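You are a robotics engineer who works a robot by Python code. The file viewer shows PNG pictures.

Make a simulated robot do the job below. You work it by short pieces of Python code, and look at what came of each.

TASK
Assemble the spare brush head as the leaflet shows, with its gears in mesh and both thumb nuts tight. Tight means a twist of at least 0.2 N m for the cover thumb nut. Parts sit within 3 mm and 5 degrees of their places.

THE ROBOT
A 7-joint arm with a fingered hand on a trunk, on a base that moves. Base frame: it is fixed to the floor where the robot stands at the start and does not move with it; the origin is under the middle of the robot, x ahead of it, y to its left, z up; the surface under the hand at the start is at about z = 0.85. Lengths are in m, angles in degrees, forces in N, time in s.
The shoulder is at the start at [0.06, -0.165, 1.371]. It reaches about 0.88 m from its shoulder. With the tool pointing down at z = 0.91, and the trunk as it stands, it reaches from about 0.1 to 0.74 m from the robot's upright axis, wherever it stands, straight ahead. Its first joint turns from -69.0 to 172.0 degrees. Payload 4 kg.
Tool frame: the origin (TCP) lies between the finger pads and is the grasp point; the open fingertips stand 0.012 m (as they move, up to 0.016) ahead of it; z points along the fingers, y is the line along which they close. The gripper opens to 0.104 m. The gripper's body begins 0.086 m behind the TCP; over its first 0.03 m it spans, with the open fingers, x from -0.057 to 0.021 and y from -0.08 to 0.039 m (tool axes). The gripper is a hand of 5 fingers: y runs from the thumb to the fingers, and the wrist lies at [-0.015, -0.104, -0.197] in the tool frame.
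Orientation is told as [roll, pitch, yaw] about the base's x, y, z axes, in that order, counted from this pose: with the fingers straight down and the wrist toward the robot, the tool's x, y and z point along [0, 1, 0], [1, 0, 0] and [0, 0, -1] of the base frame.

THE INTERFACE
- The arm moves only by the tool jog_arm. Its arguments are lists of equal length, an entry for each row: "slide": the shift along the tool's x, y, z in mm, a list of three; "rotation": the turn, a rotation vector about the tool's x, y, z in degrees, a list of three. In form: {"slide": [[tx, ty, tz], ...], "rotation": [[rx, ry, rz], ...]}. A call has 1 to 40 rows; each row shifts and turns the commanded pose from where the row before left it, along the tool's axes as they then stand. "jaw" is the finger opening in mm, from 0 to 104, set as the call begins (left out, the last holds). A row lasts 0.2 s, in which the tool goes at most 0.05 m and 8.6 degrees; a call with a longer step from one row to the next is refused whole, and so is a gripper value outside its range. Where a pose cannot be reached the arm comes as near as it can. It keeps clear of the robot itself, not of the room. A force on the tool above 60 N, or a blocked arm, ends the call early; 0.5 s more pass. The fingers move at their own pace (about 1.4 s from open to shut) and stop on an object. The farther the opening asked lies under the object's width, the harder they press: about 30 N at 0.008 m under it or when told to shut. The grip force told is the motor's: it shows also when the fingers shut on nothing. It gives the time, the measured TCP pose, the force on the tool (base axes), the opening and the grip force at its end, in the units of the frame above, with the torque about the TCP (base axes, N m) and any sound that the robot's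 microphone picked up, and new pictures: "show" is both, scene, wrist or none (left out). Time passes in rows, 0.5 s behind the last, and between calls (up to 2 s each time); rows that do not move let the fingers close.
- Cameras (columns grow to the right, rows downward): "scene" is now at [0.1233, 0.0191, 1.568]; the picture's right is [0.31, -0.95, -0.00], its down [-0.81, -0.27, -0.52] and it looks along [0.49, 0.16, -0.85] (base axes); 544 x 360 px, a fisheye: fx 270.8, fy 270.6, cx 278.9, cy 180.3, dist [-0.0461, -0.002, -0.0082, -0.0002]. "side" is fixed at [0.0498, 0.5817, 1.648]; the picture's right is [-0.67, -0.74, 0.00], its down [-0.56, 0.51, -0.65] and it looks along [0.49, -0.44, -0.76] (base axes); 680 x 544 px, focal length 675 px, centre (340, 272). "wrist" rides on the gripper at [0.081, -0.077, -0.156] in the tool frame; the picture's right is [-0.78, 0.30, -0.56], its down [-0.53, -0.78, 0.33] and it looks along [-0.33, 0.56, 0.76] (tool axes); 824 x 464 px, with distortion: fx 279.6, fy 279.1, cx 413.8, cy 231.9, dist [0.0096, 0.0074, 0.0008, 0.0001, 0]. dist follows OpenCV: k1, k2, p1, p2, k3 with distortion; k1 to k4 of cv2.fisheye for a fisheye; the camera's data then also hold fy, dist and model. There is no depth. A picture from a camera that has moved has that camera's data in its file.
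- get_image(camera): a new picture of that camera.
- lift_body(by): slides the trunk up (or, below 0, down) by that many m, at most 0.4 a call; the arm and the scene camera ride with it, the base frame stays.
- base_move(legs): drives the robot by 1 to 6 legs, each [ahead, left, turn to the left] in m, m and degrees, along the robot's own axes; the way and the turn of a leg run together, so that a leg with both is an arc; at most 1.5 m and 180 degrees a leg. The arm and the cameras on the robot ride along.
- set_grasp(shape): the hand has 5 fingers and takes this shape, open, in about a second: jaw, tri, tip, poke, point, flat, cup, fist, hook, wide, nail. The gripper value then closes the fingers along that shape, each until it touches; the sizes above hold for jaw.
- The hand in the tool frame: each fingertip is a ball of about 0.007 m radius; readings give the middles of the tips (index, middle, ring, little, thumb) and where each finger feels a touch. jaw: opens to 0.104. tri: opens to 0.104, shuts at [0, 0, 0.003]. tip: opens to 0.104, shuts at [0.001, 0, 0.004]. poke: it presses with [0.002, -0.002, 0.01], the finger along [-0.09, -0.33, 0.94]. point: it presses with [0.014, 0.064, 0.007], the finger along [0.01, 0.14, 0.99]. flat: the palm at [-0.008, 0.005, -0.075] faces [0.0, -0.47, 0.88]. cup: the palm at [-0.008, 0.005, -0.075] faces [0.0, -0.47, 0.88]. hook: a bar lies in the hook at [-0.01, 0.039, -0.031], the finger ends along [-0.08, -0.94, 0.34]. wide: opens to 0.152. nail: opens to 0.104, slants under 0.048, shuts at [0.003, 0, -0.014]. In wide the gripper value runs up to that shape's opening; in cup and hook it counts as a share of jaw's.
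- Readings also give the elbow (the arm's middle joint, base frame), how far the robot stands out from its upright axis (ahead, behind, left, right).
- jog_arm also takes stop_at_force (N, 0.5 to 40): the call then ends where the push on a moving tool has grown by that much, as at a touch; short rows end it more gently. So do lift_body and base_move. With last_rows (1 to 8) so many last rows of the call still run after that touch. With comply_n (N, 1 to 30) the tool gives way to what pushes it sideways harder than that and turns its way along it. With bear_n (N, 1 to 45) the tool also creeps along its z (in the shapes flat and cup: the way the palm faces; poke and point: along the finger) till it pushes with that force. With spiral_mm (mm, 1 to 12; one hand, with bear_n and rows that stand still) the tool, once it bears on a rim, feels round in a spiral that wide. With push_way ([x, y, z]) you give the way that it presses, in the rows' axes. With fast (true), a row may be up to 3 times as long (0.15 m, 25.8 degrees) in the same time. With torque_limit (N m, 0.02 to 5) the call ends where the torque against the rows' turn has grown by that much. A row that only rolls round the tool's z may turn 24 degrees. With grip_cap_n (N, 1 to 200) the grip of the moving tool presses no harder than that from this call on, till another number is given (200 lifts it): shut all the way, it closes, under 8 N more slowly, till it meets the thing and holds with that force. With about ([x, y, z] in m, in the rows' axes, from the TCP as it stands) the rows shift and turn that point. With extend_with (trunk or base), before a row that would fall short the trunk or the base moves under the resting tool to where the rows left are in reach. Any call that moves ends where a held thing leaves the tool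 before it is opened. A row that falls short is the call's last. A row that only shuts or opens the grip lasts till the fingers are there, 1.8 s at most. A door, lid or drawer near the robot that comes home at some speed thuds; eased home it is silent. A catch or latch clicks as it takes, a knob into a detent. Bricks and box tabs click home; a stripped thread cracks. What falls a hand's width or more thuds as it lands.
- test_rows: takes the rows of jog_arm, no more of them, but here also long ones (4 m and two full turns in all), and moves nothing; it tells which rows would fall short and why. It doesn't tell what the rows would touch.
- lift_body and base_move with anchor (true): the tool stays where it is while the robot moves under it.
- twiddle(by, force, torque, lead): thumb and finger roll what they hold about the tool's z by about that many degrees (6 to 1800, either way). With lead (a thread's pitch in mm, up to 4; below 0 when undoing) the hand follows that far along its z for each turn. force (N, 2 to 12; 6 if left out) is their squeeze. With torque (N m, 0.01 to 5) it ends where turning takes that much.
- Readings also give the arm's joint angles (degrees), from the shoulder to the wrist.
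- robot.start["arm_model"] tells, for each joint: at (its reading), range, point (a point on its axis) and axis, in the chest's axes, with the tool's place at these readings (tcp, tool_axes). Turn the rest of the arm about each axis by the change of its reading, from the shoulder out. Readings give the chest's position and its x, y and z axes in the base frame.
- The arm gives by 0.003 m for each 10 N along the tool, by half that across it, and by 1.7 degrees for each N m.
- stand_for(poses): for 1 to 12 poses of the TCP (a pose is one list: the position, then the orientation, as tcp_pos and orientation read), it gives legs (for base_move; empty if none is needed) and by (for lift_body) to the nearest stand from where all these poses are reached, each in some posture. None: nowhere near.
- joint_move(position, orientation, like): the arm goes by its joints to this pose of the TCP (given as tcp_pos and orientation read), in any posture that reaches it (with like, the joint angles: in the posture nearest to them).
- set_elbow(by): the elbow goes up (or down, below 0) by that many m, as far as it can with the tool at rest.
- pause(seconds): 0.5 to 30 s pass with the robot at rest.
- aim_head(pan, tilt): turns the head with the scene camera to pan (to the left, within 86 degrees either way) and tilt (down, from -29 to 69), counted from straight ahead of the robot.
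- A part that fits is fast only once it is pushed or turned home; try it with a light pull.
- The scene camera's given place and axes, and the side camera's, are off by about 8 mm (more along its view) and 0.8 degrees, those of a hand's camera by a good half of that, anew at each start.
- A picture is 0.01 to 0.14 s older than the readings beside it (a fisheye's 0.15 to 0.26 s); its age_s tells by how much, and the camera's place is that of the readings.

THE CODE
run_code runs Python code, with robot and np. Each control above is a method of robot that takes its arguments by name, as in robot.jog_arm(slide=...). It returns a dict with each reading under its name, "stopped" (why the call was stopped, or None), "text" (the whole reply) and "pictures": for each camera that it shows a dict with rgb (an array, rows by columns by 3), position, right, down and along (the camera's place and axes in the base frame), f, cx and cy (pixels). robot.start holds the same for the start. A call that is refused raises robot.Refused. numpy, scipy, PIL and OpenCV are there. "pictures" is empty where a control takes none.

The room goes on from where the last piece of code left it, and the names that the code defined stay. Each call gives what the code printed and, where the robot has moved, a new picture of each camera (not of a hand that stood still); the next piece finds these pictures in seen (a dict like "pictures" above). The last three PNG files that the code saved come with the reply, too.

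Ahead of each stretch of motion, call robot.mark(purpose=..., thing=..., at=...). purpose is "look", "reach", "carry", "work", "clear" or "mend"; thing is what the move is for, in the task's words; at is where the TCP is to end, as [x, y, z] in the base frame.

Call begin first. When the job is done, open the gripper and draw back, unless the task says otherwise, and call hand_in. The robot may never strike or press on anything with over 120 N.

Request:
begin()

```text
The code runs in /workdir/runs/start0.
clock: 0.0
tcp_pos: [0.5371, -0.2038, 1.0937]
orientation: [0.1, 0.1, 0.1]
wrist_force: [0.6, -0.3, 0.2]
torque: [0.03, 0.02, -0.01]
gripper_width: 0.1036
finger_force: 0.1
shape: jaw
fingertips: [[0.0062, 0.0582, 0.003], [-0.0112, 0.0593, 0.0039], [-0.0283, 0.0587, 0.0002], [-0.0431, 0.0572, -0.0188], [-0.0001, -0.0595, 0.0019]]
joint angles: [22.4, 25.2, -8.1, 116.5, 21.9, -96.5, 17.8]
elbow: [0.196, -0.3063, 1.0927]
trunk travel left (down, up): [-0.866, 0.044]
robot x, y, heading: [-0.0018, -0.0013, -0.1]
stands out: [0.613, 0.24, 0.24, 0.38]
chest position: [0.0022, -0.0029, 1.3711]
chest axes: [[1.0, 0.0, -0.0021], [0.0, 1.0, 0.0024], [0.0021, -0.0024, 1.0]]
head pan, tilt: [18.2, 58.7]
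at 0 s; pictures: scene, wrist, side
```

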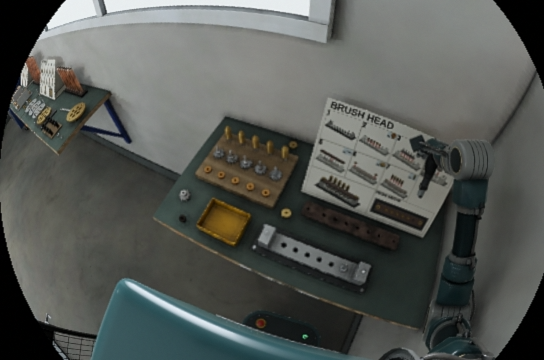

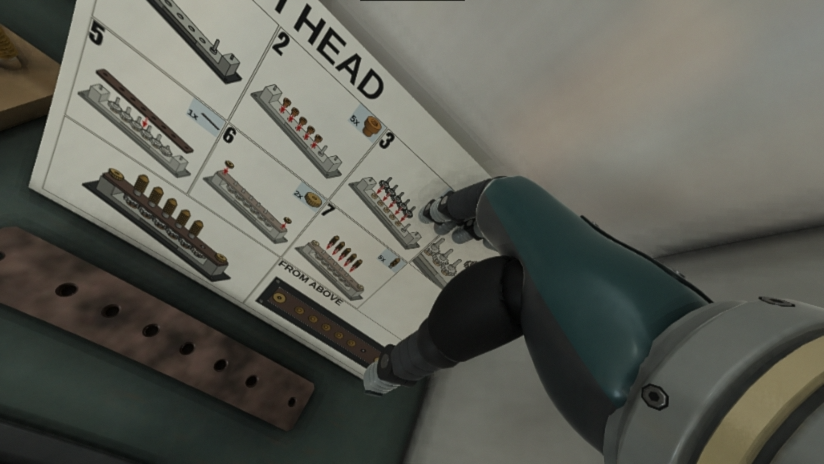

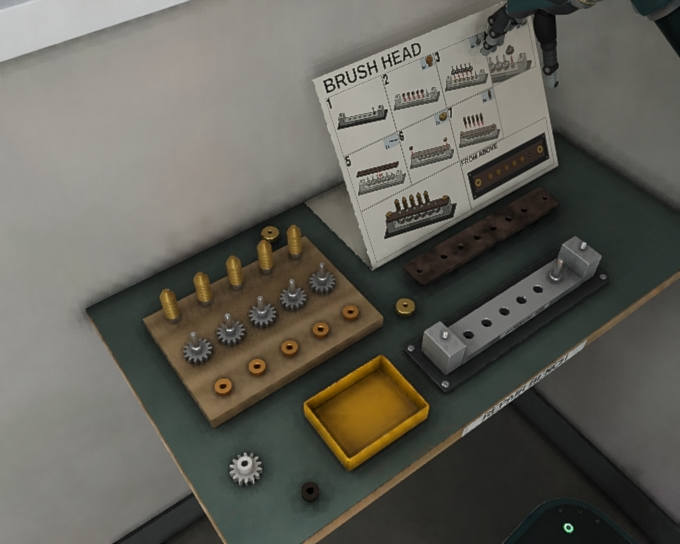

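```python
import numpy as np, cv2
from PIL import Image
st=robot.start
print(st.keys())
for k,v in st.items():
    if k not in('pictures','text'): print(k,v)
P=st['pictures']
for c,p in P.items():
    print(c,{k:(v if k!='rgb' else v.shape) for k,v in p.items()})
def crop(img,x0,y0,x1,y1,s,name):
    im=Image.fromarray(img[y0:y1,x0:x1]).resize(((x1-x0)*s,(y1-y0)*s),Image.BICUBIC); im.save(name)
crop(P['wrist']['rgb'],0,0,500,420,3,'a.png')
crop(P['side']['rgb'],300,0,580,280,5,'b.png')
crop(P['side']['rgb'],130,200,630,520,3,'c.png')
```

```text
dict_keys(['stopped', 'text', 'clock', 'tcp_pos', 'orientation', 'wrist_force', 'torque', 'gripper_width', 'finger_force', 'shape', 'fingertips', 'joint angles', 'elbow', 'trunk travel left (down, up)', 'robot x, y, heading', 'stands out', 'chest position', 'chest axes', 'head pan, tilt', 'pictures', 'arm_model'])
stopped None
clock 0.0
tcp_pos [0.5371, -0.2038, 1.0937]
orientation [0.1, 0.1, 0.1]
wrist_force [0.6, -0.3, 0.2]
torque [0.03, 0.02, -0.01]
gripper_width 0.1036
finger_force 0.1
shape jaw
fingertips [[0.0062, 0.0582, 0.003], [-0.0112, 0.0593, 0.0039], [-0.0283, 0.0587, 0.0002], [-0.0431, 0.0572, -0.0188], [-0.0001, -0.0595, 0.0019]]
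joint angles [22.4, 25.2, -8.1, 116.5, 21.9, -96.5, 17.8]
elbow [0.196, -0.3063, 1.0927]
trunk travel left (down, up) [-0.866, 0.044]
robot x, y, heading [-0.0018, -0.0013, -0.1]
stands out [0.613, 0.24, 0.24, 0.38]
chest position [0.0022, -0.0029, 1.3711]
chest axes [[1.0, 0.0, -0.0021], [0.0, 1.0, 0.0024], [0.0021, -0.0024, 1.0]]
head pan, tilt [18.2, 58.7]
arm_model {'at': [22.37, 25.2, -8.11, 116.47, 21.93, -96.54, 17.78], 'range': [[-66.0, 170.0], [-23.0, 147.0], [-147.0, 147.0], [2.0, 144.0], [-164.0, 164.0], [-115.0, 115.0], [-172.0, 172.0]], 'point': [[0.0571, -0.0917, 0.0003], [0.0571, -0.1617, 0.0004], [0.0924, -0.2053, -0.0847], [0.1936, -0.3046, -0.277], [0.2783, -0.2798, -0.2214], [0.4273, -0.2132, -0.0775], [0.4606, -0.2134, -0.1213]], 'axis': [[0.0, -1.0, 0.0024], [-0.924, -0.0009, -0.3825], [0.3461, -0.4279, -0.835], [-0.0309, -0.8947, 0.4457], [0.6851, 0.3057, 0.6612], [0.2432, -0.9516, 0.188], [0.6041, -0.0031, -0.7969]], 'slides': [False, False, False, False, False, False, False], 'tcp': [0.5324, -0.199, -0.2745], 'tool_axes': [[0.0002, 1.0, -0.0038], [1.0, -0.0001, 0.0029], [0.0029, -0.0038, -1.0]]}
scene {'position': array([0.1233, 0.0191, 1.568 ]), 'right': array([ 0.3122, -0.95  , -0.003 ]), 'down': array([-0.8125, -0.2654, -0.5191]), 'along': array([ 0.4924,  0.1645, -0.8547]), 'f': 270.8, 'cx': 278.9, 'cy': 180.3, 'fy': 270.6, 'dist': array([-0.0461, -0.002 , -0.0082, -0.0002]), 'model': 'fisheye', 'age_s': 0.222, 'rgb': (360, 544, 3)}
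wrist {'position': array([ 0.4585, -0.1236,  1.2478]), 'right': array([ 0.2975, -0.7772,  0.5545]), 'down': array([-0.7768, -0.5346, -0.3326]), 'along': array([ 0.555 , -0.3318, -0.7628]), 'f': 279.6, 'cx': 413.8, 'cy': 231.9, 'fy': 279.1, 'dist': array([0.0096, 0.0074, 0.0008, 0.0001, 0.    ]), 'model': 'radial', 'age_s': 0.041, 'rgb': (464, 824, 3)}
side {'position': array([0.0498, 0.5817, 1.648 ]), 'right': array([-0.6701, -0.7423,  0.    ]), 'down': array([-0.5613,  0.5067, -0.6544]), 'along': array([ 0.4858, -0.4385, -0.7561]), 'f': 675.3, 'cx': 340.0, 'cy': 272.0, 'age_s': 0.056, 'rgb': (544, 680, 3)}
at 0 s; pictures: a.png, b.png, c.png
```

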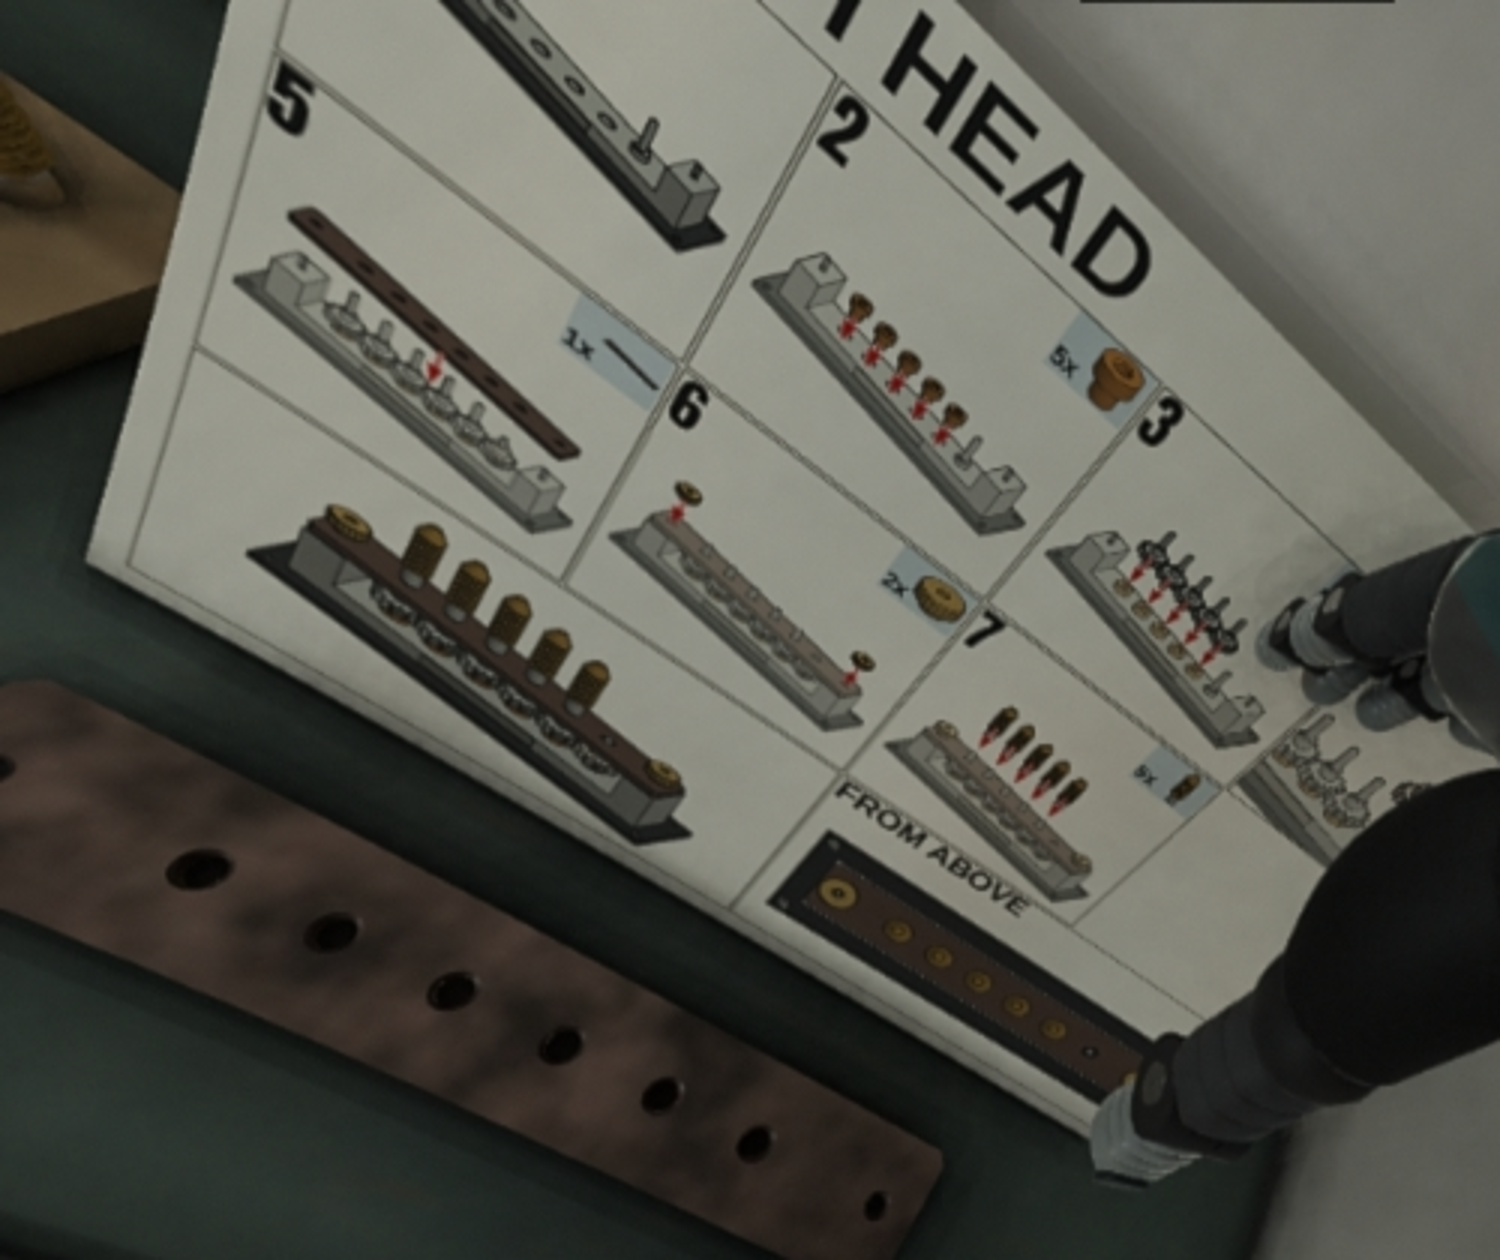

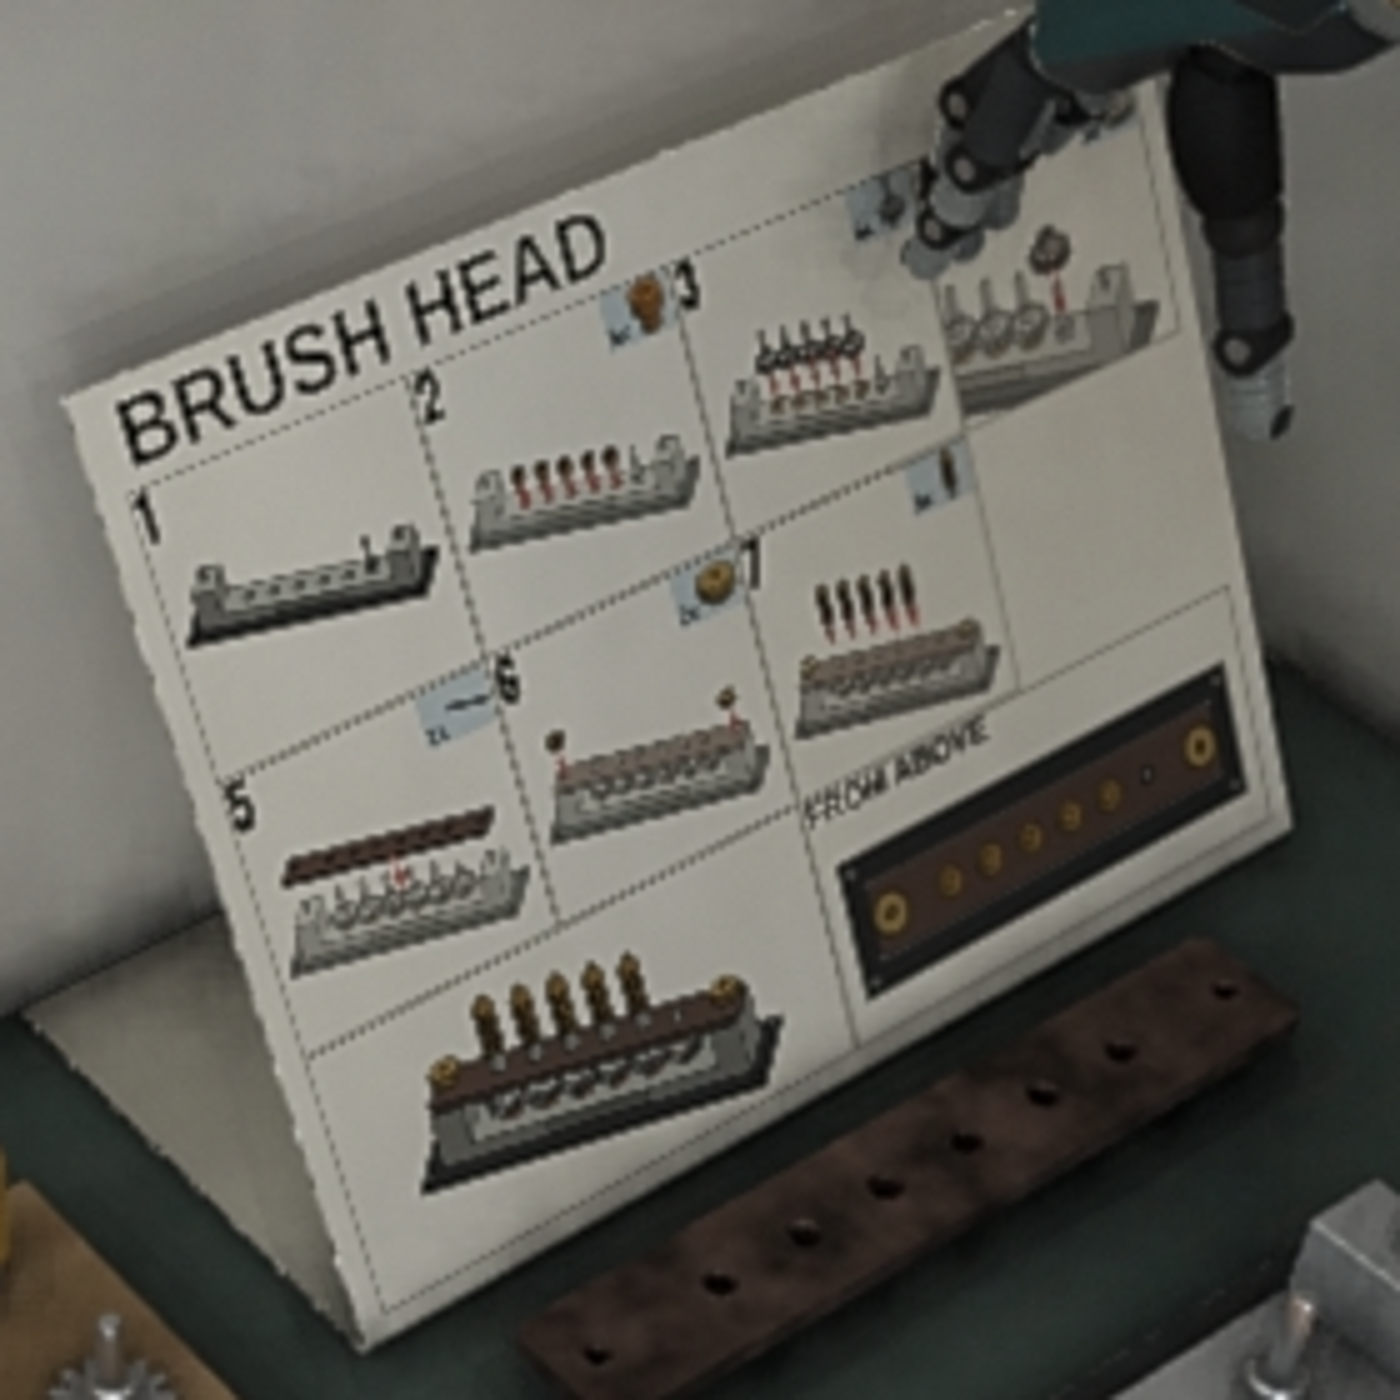

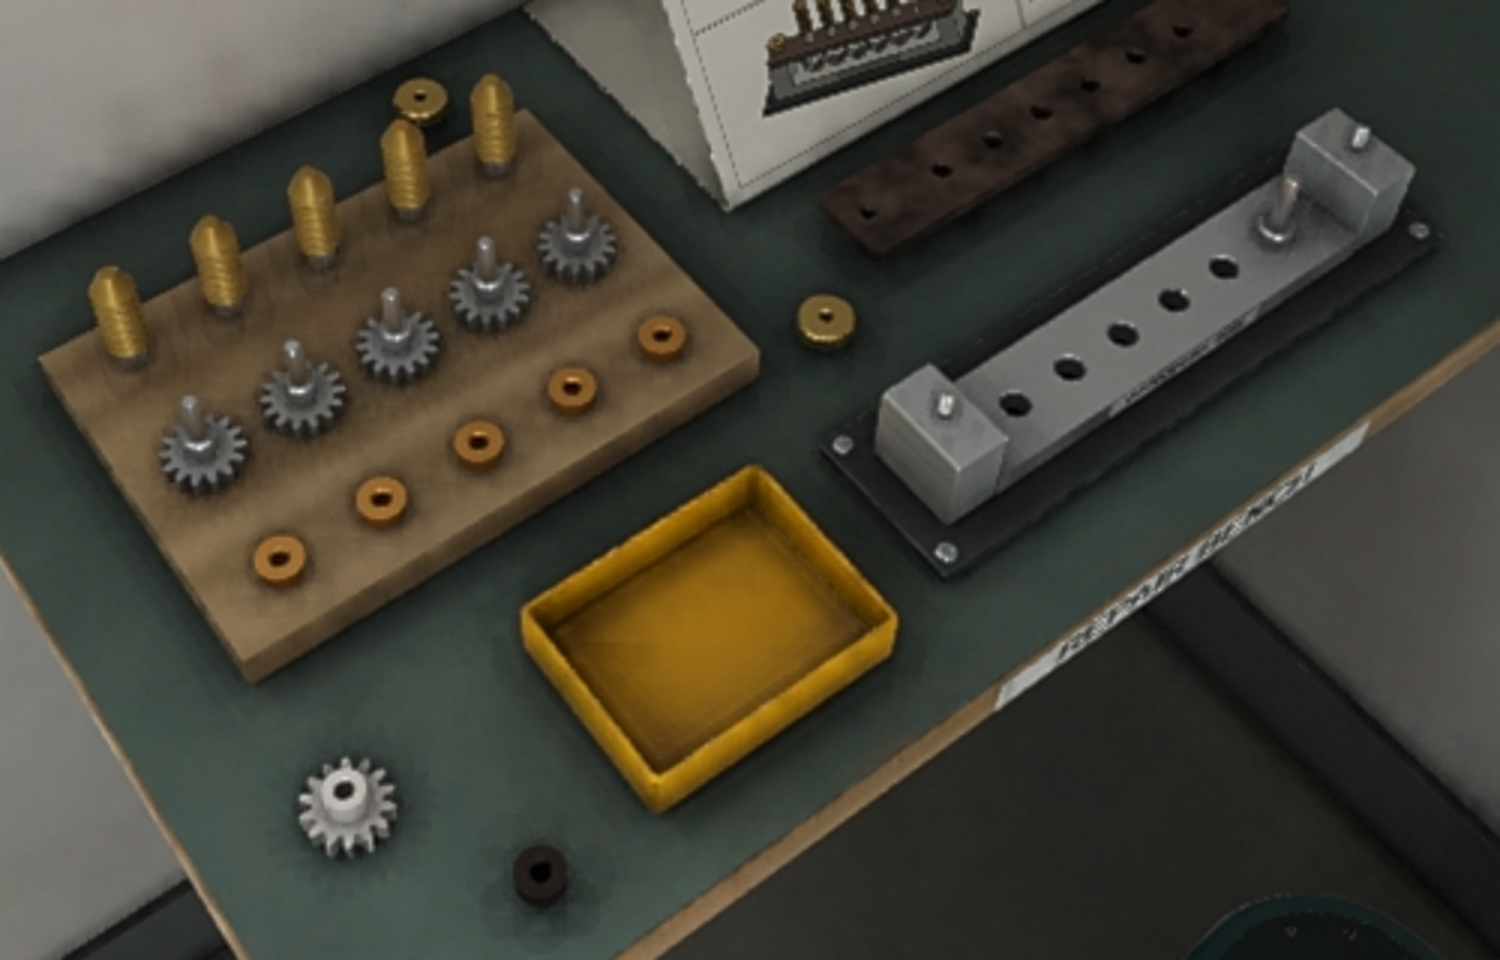

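```python
import pickle, time
from scipy.spatial.transform import Rotation as Rot
from scipy.optimize import least_squares
r=robot.get_image(camera='side')
print(r.keys()); print(r['text'])
def grab(cam,n=6):
    acc=None
    for i in range(n):
        r=robot.get_image(camera=cam); p=r['pictures'][cam]
        acc=p['rgb'].astype(float) if acc is None else acc+p['rgb']
    p=dict(p); p['rgb']=np.clip(acc/n+0.5,0,255).astype(np.uint8); p['f32']=(acc/n).astype(np.float32)
    return p
S0=grab('side'); C0=grab('scene'); W0=grab('wrist')
def view(p,x0,y0,x1,y1,s,name,pts=None,gain=1.0,grid=0,gamma=1.0):
    img=p['rgb'] if isinstance(p,dict) else p
    H,Wd=img.shape[:2]
    x0=max(0,int(x0));y0=max(0,int(y0));x1=min(Wd,int(x1));y1=min(H,int(y1))
    a=img[y0:y1,x0:x1].astype(float)/255
    a=np.clip((a*gain)**gamma,0,1)*255
    im=cv2.resize(a.astype(np.uint8),None,fx=s,fy=s,interpolation=cv2.INTER_CUBIC)
    if grid:
        for x in range((x0//grid+1)*grid,x1,grid):
            X=int((x-x0+0.5)*s); cv2.line(im,(X,0),(X,10),(255,255,0),1); cv2.putText(im,str(x),(X-12,22),0,0.4,(255,255,0),1)
        for y in range((y0//grid+1)*grid,y1,grid):
            Y=int((y-y0+0.5)*s); cv2.line(im,(0,Y),(10,Y),(255,255,0),1); cv2.putText(im,str(y),(12,Y+4),0,0.4,(255,255,0),1)
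    if pts is not None:
        for q in np.array(pts).reshape(-1,2):
            cv2.circle(im,(int(round((q[0]-x0+0.5)*s)),int(round((q[1]-y0+0.5)*s))),2,(255,0,0),-1)
    if name: Image.fromarray(im).save(name)
    return im
view(C0,150,90,450,310,5,'a.png',gain=1.4,grid=10)
view(S0,130,210,400,440,6,'b.png',gain=1.3,grid=10)
view(S0,380,170,630,410,6,'c.png',gain=1.3,grid=10)
```

```text
dict_keys(['stopped', 'text', 'taken', 'pictures'])
taken
at 0 s; pictures: a.png, b.png, c.png
```

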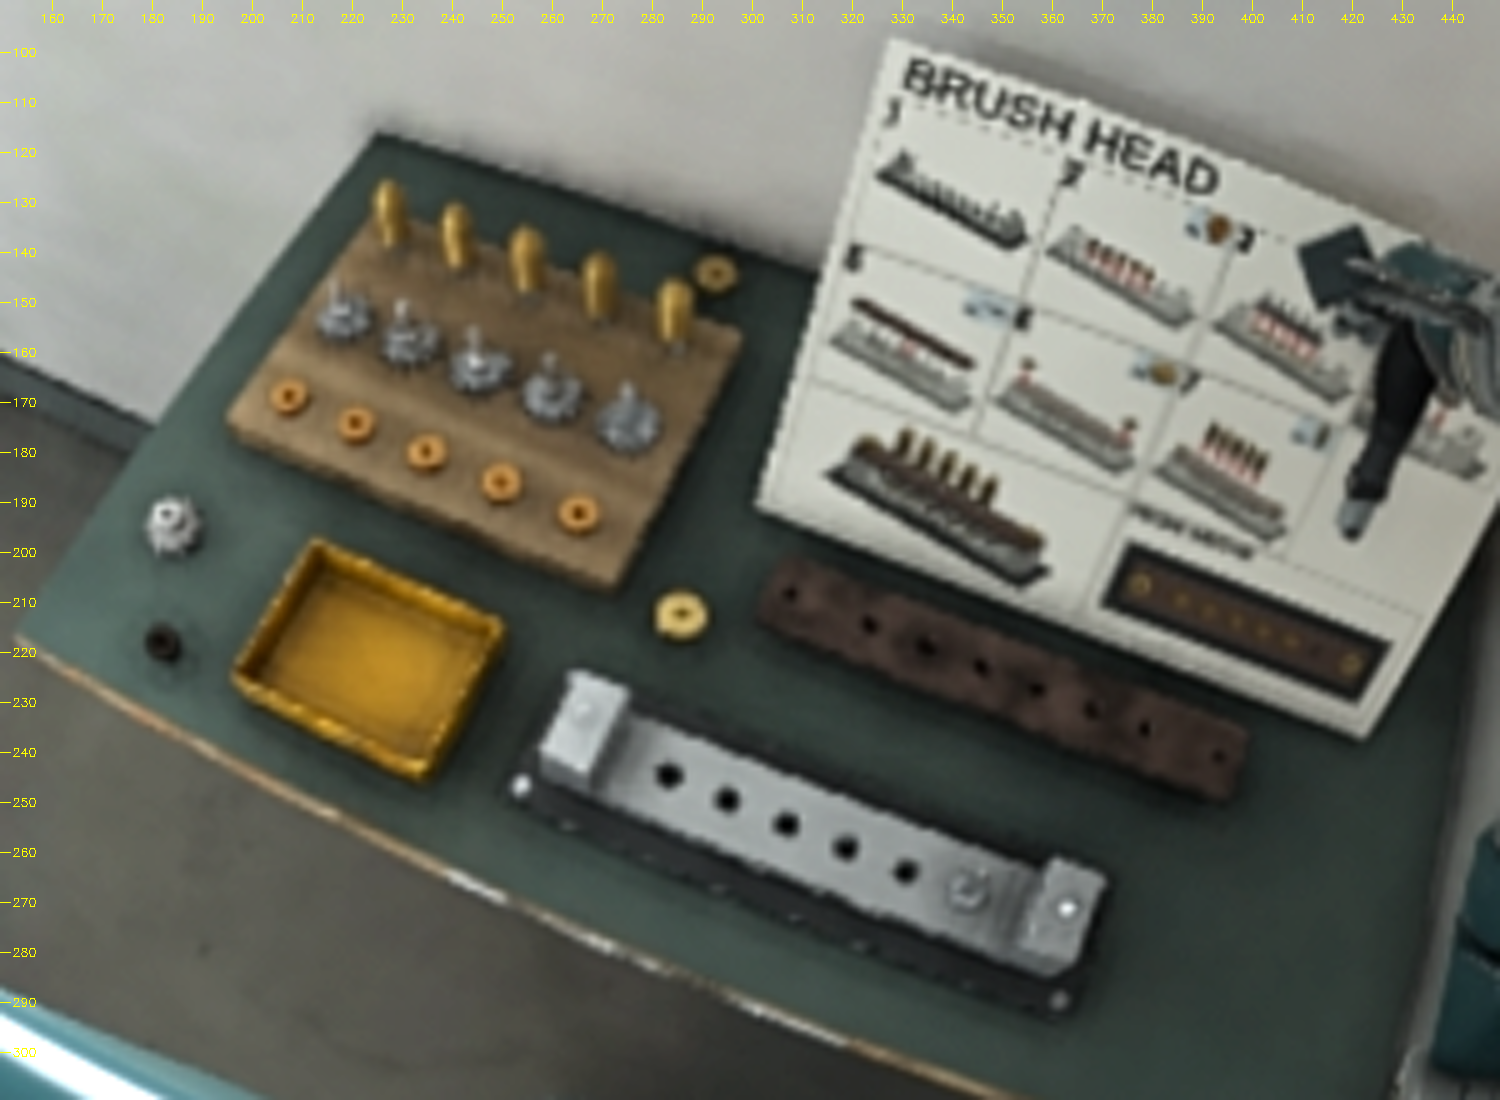

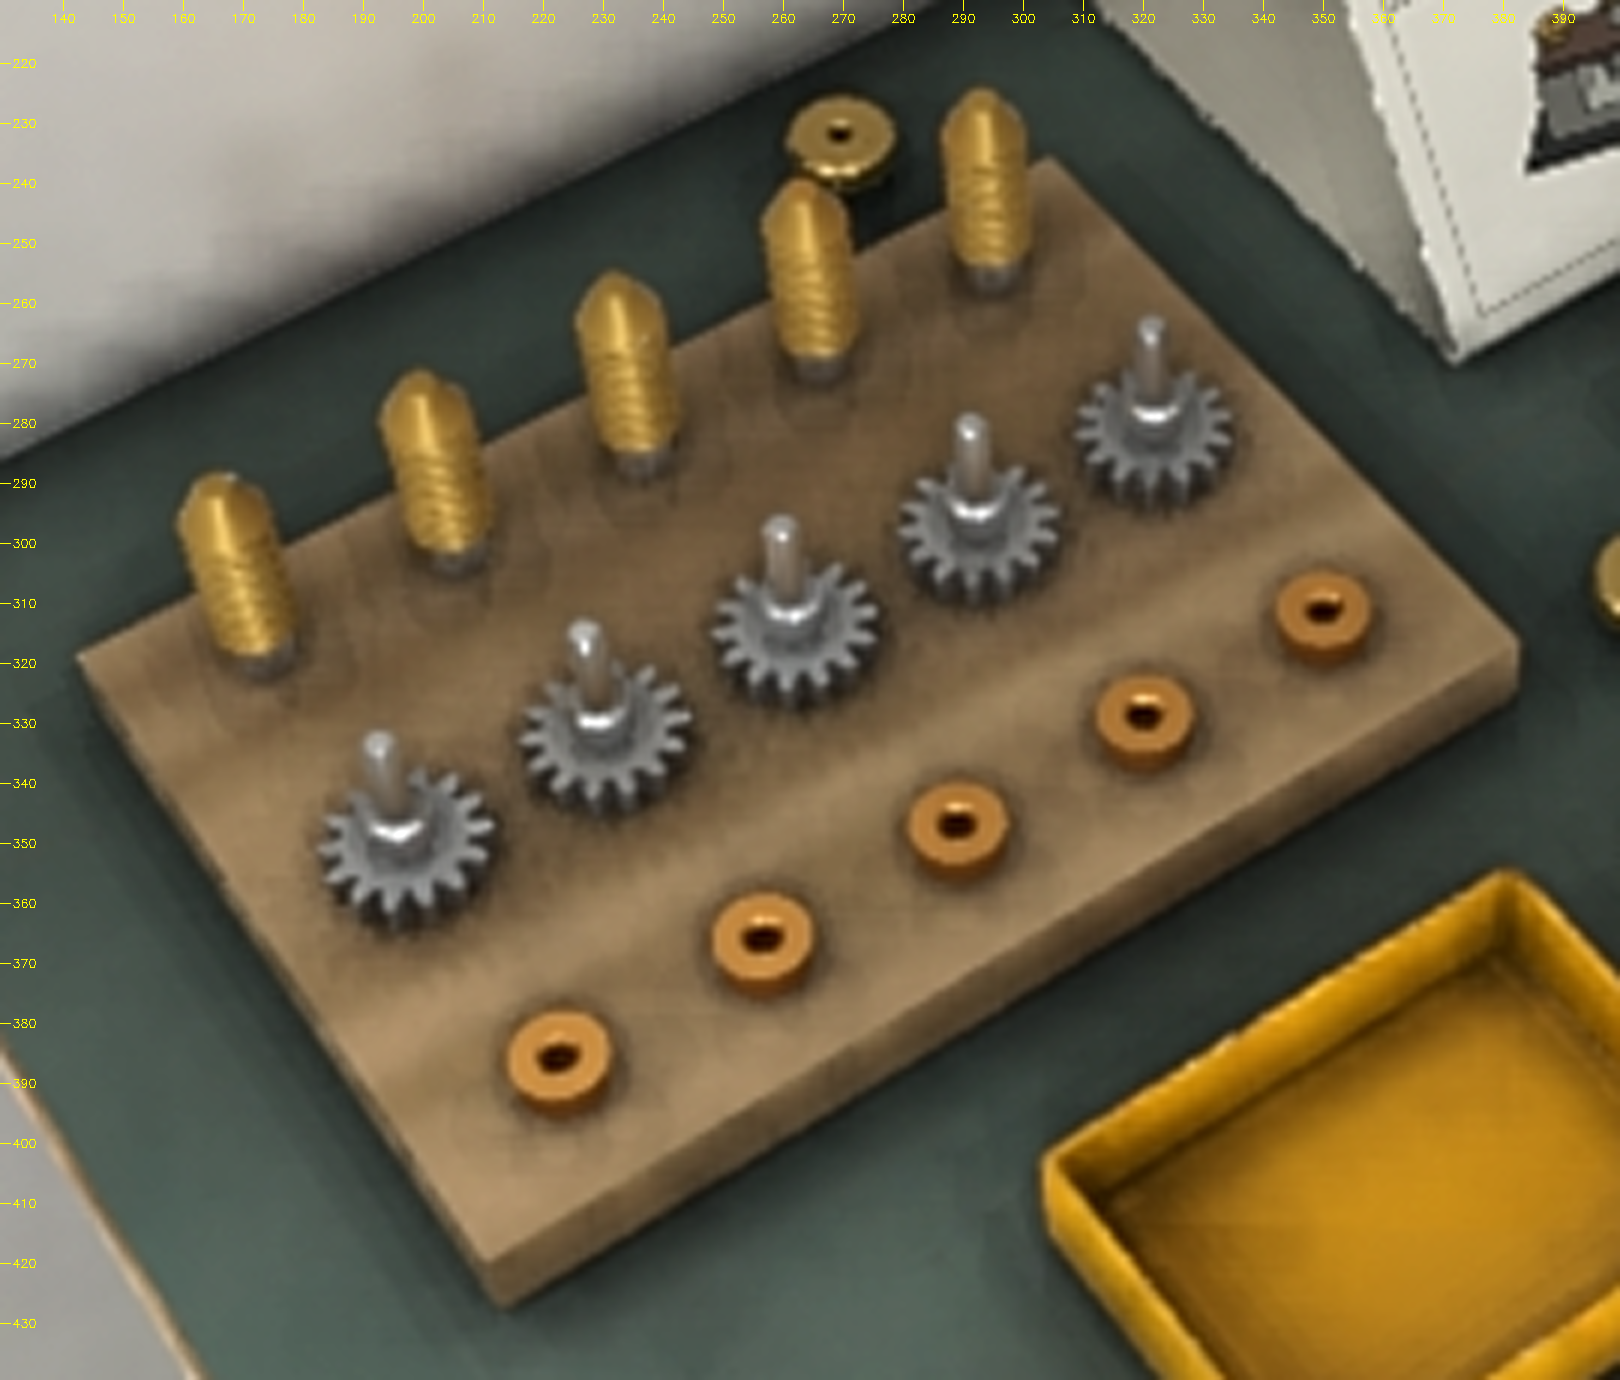

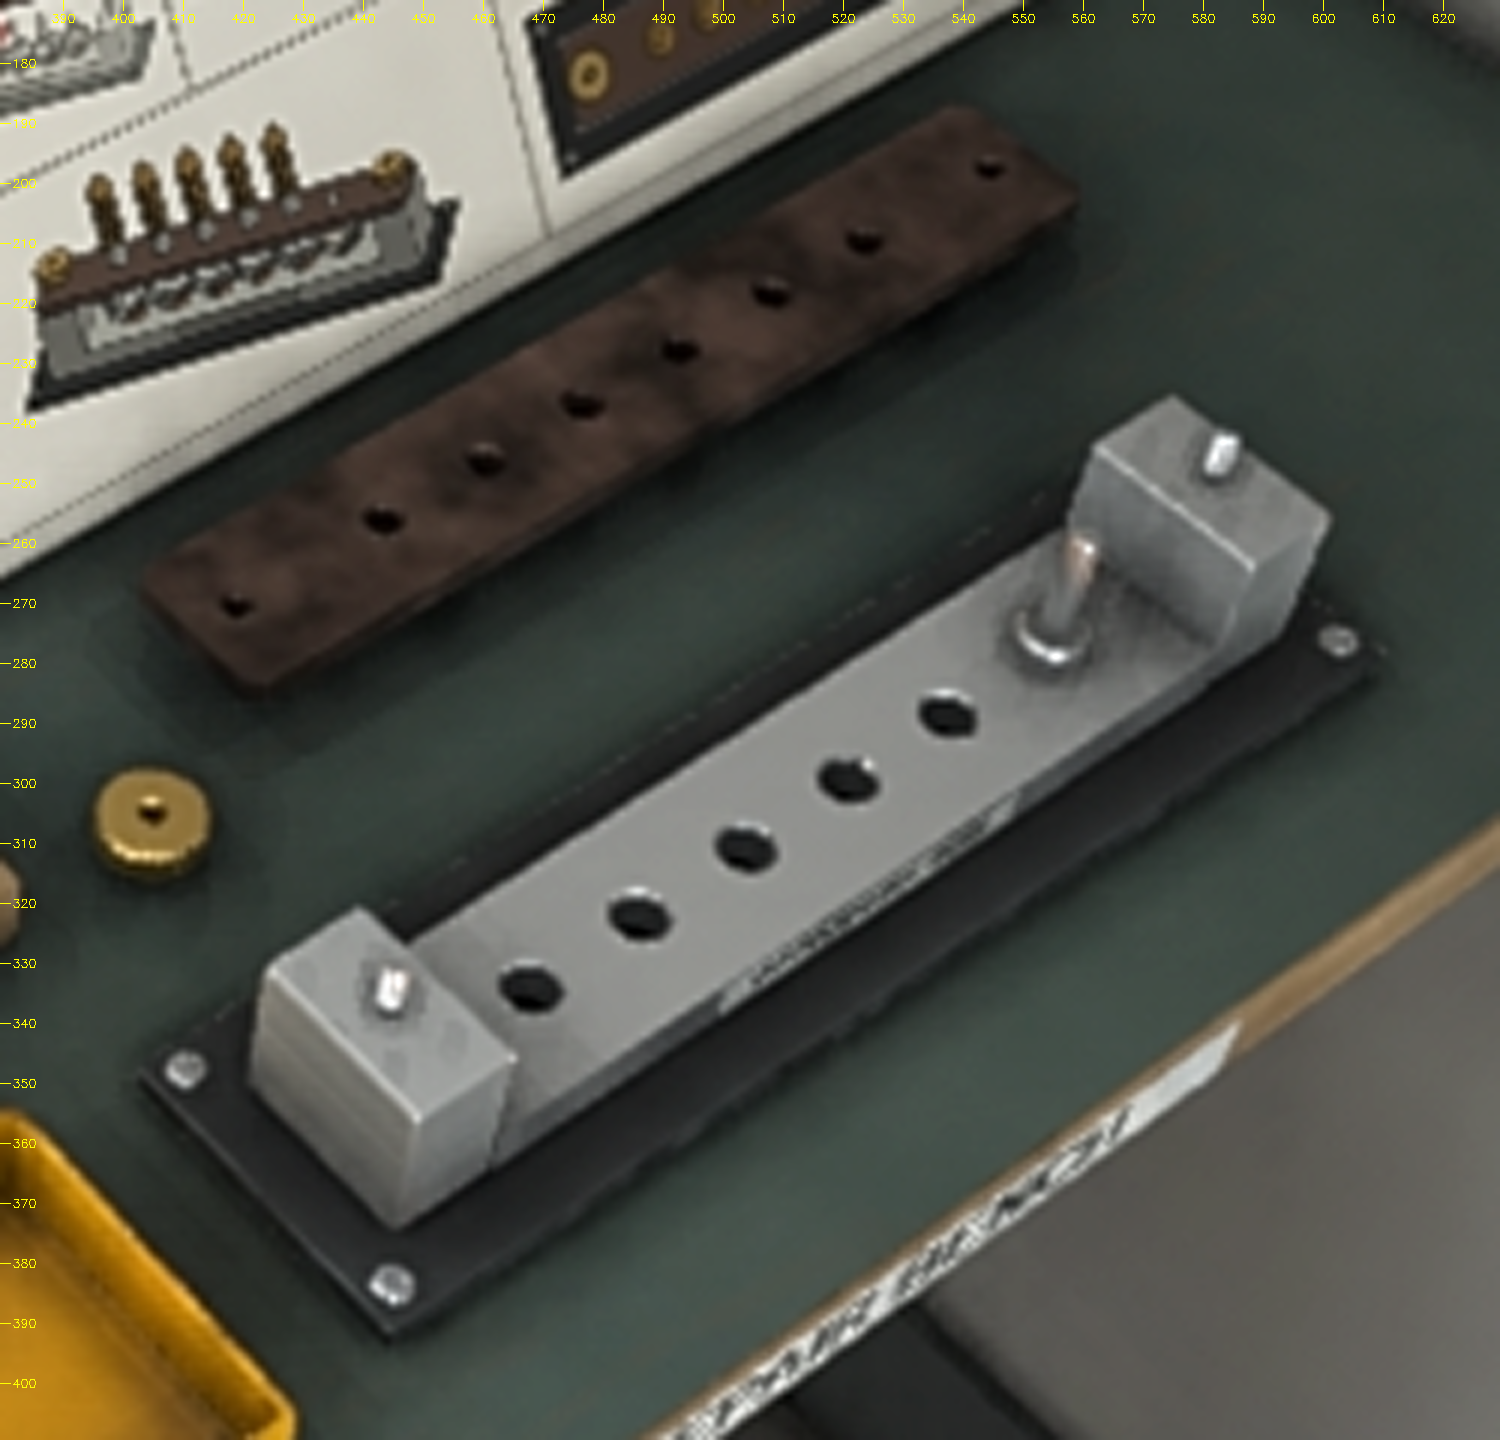

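```python
def camR(p): 
    R=np.array([p['right'],p['down'],p['along']],float); U,_,Vt=np.linalg.svd(R); return U@Vt
def Kof(p): return np.array([[p['f'],0,p['cx']],[0,p.get('fy',p['f']),p['cy']],[0,0,1.]])
def proj(p,X):
    X=np.array(X,float).reshape(-1,3); Xc=(X-p['position'])@camR(p).T
    x=Xc[:,0]/Xc[:,2]; y=Xc[:,1]/Xc[:,2]; m=p.get('model')
    if m=='fisheye':
        r=np.hypot(x,y); th=np.arctan(r); k=p['dist']; td=th*(1+k[0]*th**2+k[1]*th**4+k[2]*th**6+k[3]*th**8)
        s=td/np.maximum(r,1e-9); x=x*s;y=y*s
    elif m=='radial':
        k1,k2,p1,p2,k3=p['dist']; r2=x*x+y*y; d=1+k1*r2+k2*r2**2+k3*r2**3
        x,y=x*d+2*p1*x*y+p2*(r2+2*x*x), y*d+p1*(r2+2*y*y)+2*p2*x*y
    return np.c_[x*p['f']+p['cx'],y*p.get('fy',p['f'])+p['cy']]
def ray(p,uv):
    uv=np.array(uv,float).reshape(-1,1,2); m=p.get('model'); K=Kof(p)
    if m=='fisheye': n=cv2.fisheye.undistortPoints(uv,K,np.array(p['dist']))
    elif m=='radial': n=cv2.undistortPointsIter(uv,K,np.array(p['dist']),None,None,(3,50,1e-9))
    else: n=cv2.undistortPoints(uv,K,None)
    n=n.reshape(-1,2); d=np.c_[n,np.ones(len(n))]@camR(p); return d/np.linalg.norm(d,axis=1)[:,None]
def onz(p,uv,z):
    d=ray(p,uv); t=(z-p['position'][2])/d[:,2]; return p['position']+d*t[:,None]
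def tri(obs):
    A=np.zeros((3,3));b=np.zeros(3)
    for p,uv in obs:
        d=ray(p,uv)[0]; M=np.eye(3)-np.outer(d,d); A+=M; b+=M@p['position']
    X=np.linalg.solve(A,b); return X,[np.round(proj(p,X)[0]-uv,1) for p,uv in obs]
np.set_printoptions(precision=4,suppress=True,linewidth=160)
def sb(x,y): return np.array([130+x/6-0.5,210+y/6-0.5])
def sc_(x,y): return np.array([380+x/6-0.5,170+y/6-0.5])
def ca(x,y): return np.array([150+x/5-0.5,90+y/5-0.5])
F={'b1':(sb(559,1056),ca(288,396)),'b2':(sb(763,937),ca(356,423)),'b3':(sb(958,823),ca(426,452)),'b4':(sb(1144,715),ca(501,482)),'b5':(sb(1324,610),ca(578,513)),
'h1':(sc_(531,987),ca(668,775)),'h2':(sc_(639,916),ca(727,800)),'h3':(sc_(746,847),ca(786,824)),'h4':(sc_(848,779),ca(846,848)),'h5':(sc_(948,715),ca(905,871)),
'nutA':(sc_(152,811),ca(681,613)),'nutB':(sb(840,134),ca(716,273)),
'c0':(sc_(236,604),ca(790,593)),'c1':(sc_(383,519),ca(869,625)),'c6':(sc_(864,240),ca(1145,728)),'c7':(sc_(990,167),ca(1219,756)),
'scr1':(sc_(392,1283),ca(521,785)),'scr2':(sc_(1338,640),ca(1059,999)),
'studL':(sc_(393,975),ca(583,710)),'studR':(sc_(1225,440),ca(1067,908)),
'g1':(sb(379,742),ca(335,288)),'g2':(sb(584,630),ca(402,308)),'g3':(sb(779,526),ca(473,333)),'g5':(sb(1151,326),ca(627,388)),
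'br1':(sb(218,480),ca(387,183)),'br5':(sb(981,95),ca(676,283)),
'pin':(np.array([130+344/3-.5,200+790/3-.5]),ca(169,514)),
'leafBL':(sb(1458,362),ca(756,510)),'leafTL':(np.array([300+65/5-.5,400/5-.5]),ca(890,38)),'leafBR':(np.array([300+1292/5-.5,828/5-.5]),ca(1365,738)),
'tableBL':(np.array([86,309]),ca(378,133)),'boardFL':(sb(492,1262),ca(228,418)),'boardFR':(sb(1519,640),ca(617,578)),'boardBR':(sb(1050,157),ca(742,333)),
'trayFR':(np.array([130+895/3-.5,200+612/3-.5]),ca(425,775))}
for k,(a,b) in F.items(): print(k,*tri([(S0,a),(C0,b)]))
```

```text
b1 [0.4966 0.3823 0.8772] [array([2.1, 2.7]), array([ 0.3, -1.4])]
b2 [0.4911 0.3306 0.8779] [array([1.9, 2.4]), array([ 0.3, -1.3])]
b3 [0.4846 0.2794 0.8798] [array([2. , 2.4]), array([ 0.3, -1.4])]
b4 [0.479  0.2281 0.8803] [array([1.9, 2.3]), array([ 0.3, -1.4])]
b5 [0.4724 0.1772 0.8824] [array([1.8, 2.2]), array([ 0.3, -1.4])]
h1 [0.3372 0.0793 0.8777] [array([1.3, 1.2]), array([ 0.2, -0.9])]
h2 [0.3332 0.0452 0.8785] [array([1.4, 1.3]), array([ 0.2, -0.9])]
h3 [0.3289 0.0115 0.8801] [array([1.3, 1.1]), array([ 0.2, -0.9])]
h4 [ 0.3251 -0.0225  0.8809] [array([1.4, 1.2]), array([ 0.2, -0.9])]
h5 [ 0.321  -0.056   0.8818] [array([1.3, 1.1]), array([ 0.2, -0.9])]
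nutA [0.4355 0.1028 0.8694] [array([1.7, 1.8]), array([ 0.3, -1.2])]
nutB [0.6857 0.156  0.8639] [array([2.2, 3.3]), array([ 0.4, -1.8])]
c0 [0.4618 0.0466 0.88  ] [array([1.7, 2. ]), array([ 0.3, -1.3])]
c1 [ 0.4558 -0.0015  0.8809] [array([1.8, 2. ]), array([ 0.3, -1.4])]
c6 [ 0.4357 -0.1698  0.8862] [array([1.4, 1.4]), array([ 0.2, -1.1])]
c7 [ 0.4298 -0.2171  0.8877] [array([1.4, 1.4]), array([ 0.2, -1.1])]
scr1 [0.3105 0.1545 0.8627] [array([1.1, 1.1]), array([ 0.2, -0.7])]
scr2 [ 0.2746 -0.1569  0.8723] [array([0.8, 0.6]), array([ 0.1, -0.5])]
studL [0.3437 0.1274 0.9206] [array([1.2, 1.2]), array([ 0.2, -0.9])]
studR [ 0.3103 -0.135   0.9311] [array([1.9, 1.5]), array([ 0.3, -1.4])]
g1 [0.5661 0.374  0.9108] [array([3.3, 4.4]), array([ 0.5, -2.3])]
g2 [0.5601 0.323  0.9146] [array([2.6, 3.6]), array([ 0.4, -1.9])]
g3 [0.5541 0.2723 0.9159] [array([2.4, 3.2]), array([ 0.4, -1.8])]
g5 [0.5418 0.1698 0.9191] [array([2. , 2.7]), array([ 0.4, -1.6])]
br1 [0.6376 0.3666 0.9342] [array([2.2, 3.2]), array([ 0.3, -1.6])]
br5 [0.6125 0.1623 0.9377] [array([2.4, 3.5]), array([ 0.4, -2. ])]
pin [0.3975 0.4238 0.8657] [array([1.6, 1.9]), array([ 0.2, -1. ])]
leafBL [0.5231 0.0821 0.8544] [array([2.1, 2.6]), array([ 0.4, -1.7])]
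leafTL [0.6728 0.0667 1.1123] [array([2.1, 4.4]), array([ 0.5, -2.3])]
leafBR [ 0.4733 -0.3211  0.8698] [array([1.4, 1.4]), array([ 0.2, -1.1])]
tableBL [0.7611 0.4482 0.841 ] [array([2.6, 3.8]), array([ 0.3, -1.7])]
boardFL [0.4735 0.4196 0.865 ] [array([1.4, 1.7]), array([ 0.2, -0.8])]
boardFR [0.4418 0.1435 0.8733] [array([1. , 1.1]), array([ 0.2, -0.7])]
boardBR [0.6358 0.1243 0.8723] [array([2. , 2.9]), array([ 0.4, -1.7])]
trayFR [0.2965 0.2024 0.8799] [array([2.7, 2.5]), array([ 0.4, -1.6])]
at 0 s; pictures: none, as the robot has not moved
```

```python
Y=-7
poses=[[0.497,0.382,0.885,0,0,Y],[0.638,0.367,0.92,0,0,Y],[0.638,0.367,0.99,0,0,Y],[0.3975,0.424,0.865,0,0,Y],[0.686,0.156,0.864,0,0,Y],[0.446,-0.085,0.885,0,0,Y],[0.31,-0.135,0.93,0,0,Y],[0.31,-0.135,1.0,0,0,Y],[0.321,-0.056,0.885,0,0,Y],[0.344,0.127,0.99,0,0,Y]]
r=robot.stand_for(poses=poses); print(r['text'])
print(onz(C0,[ca(15,640),ca(500,905),ca(1000,1095),ca(378,133)],0.85))
print(onz(S0,[(226,543),(400,462),(679,279),(86,309)],0.85))
view(C0,0,180,544,360,3,'a.png',gain=1.8,grid=20)
view(S0,380,340,680,544,4,'b.png',gain=2,grid=20)
```

```text
legs: [[0.15, 0.45, 0.0]]
by: 0.0
[[ 0.2841  0.4914  0.85  ]
 [ 0.2429  0.1438  0.85  ]
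 [ 0.2179 -0.144   0.85  ]
 [ 0.7443  0.4401  0.85  ]]
[[ 0.3425  0.4956  0.85  ]
 [ 0.2775  0.2746  0.85  ]
 [ 0.2    -0.2612  0.85  ]
 [ 0.7622  0.4492  0.85  ]]
at 0 s; pictures: scene, wrist, side, a.png, b.png
```

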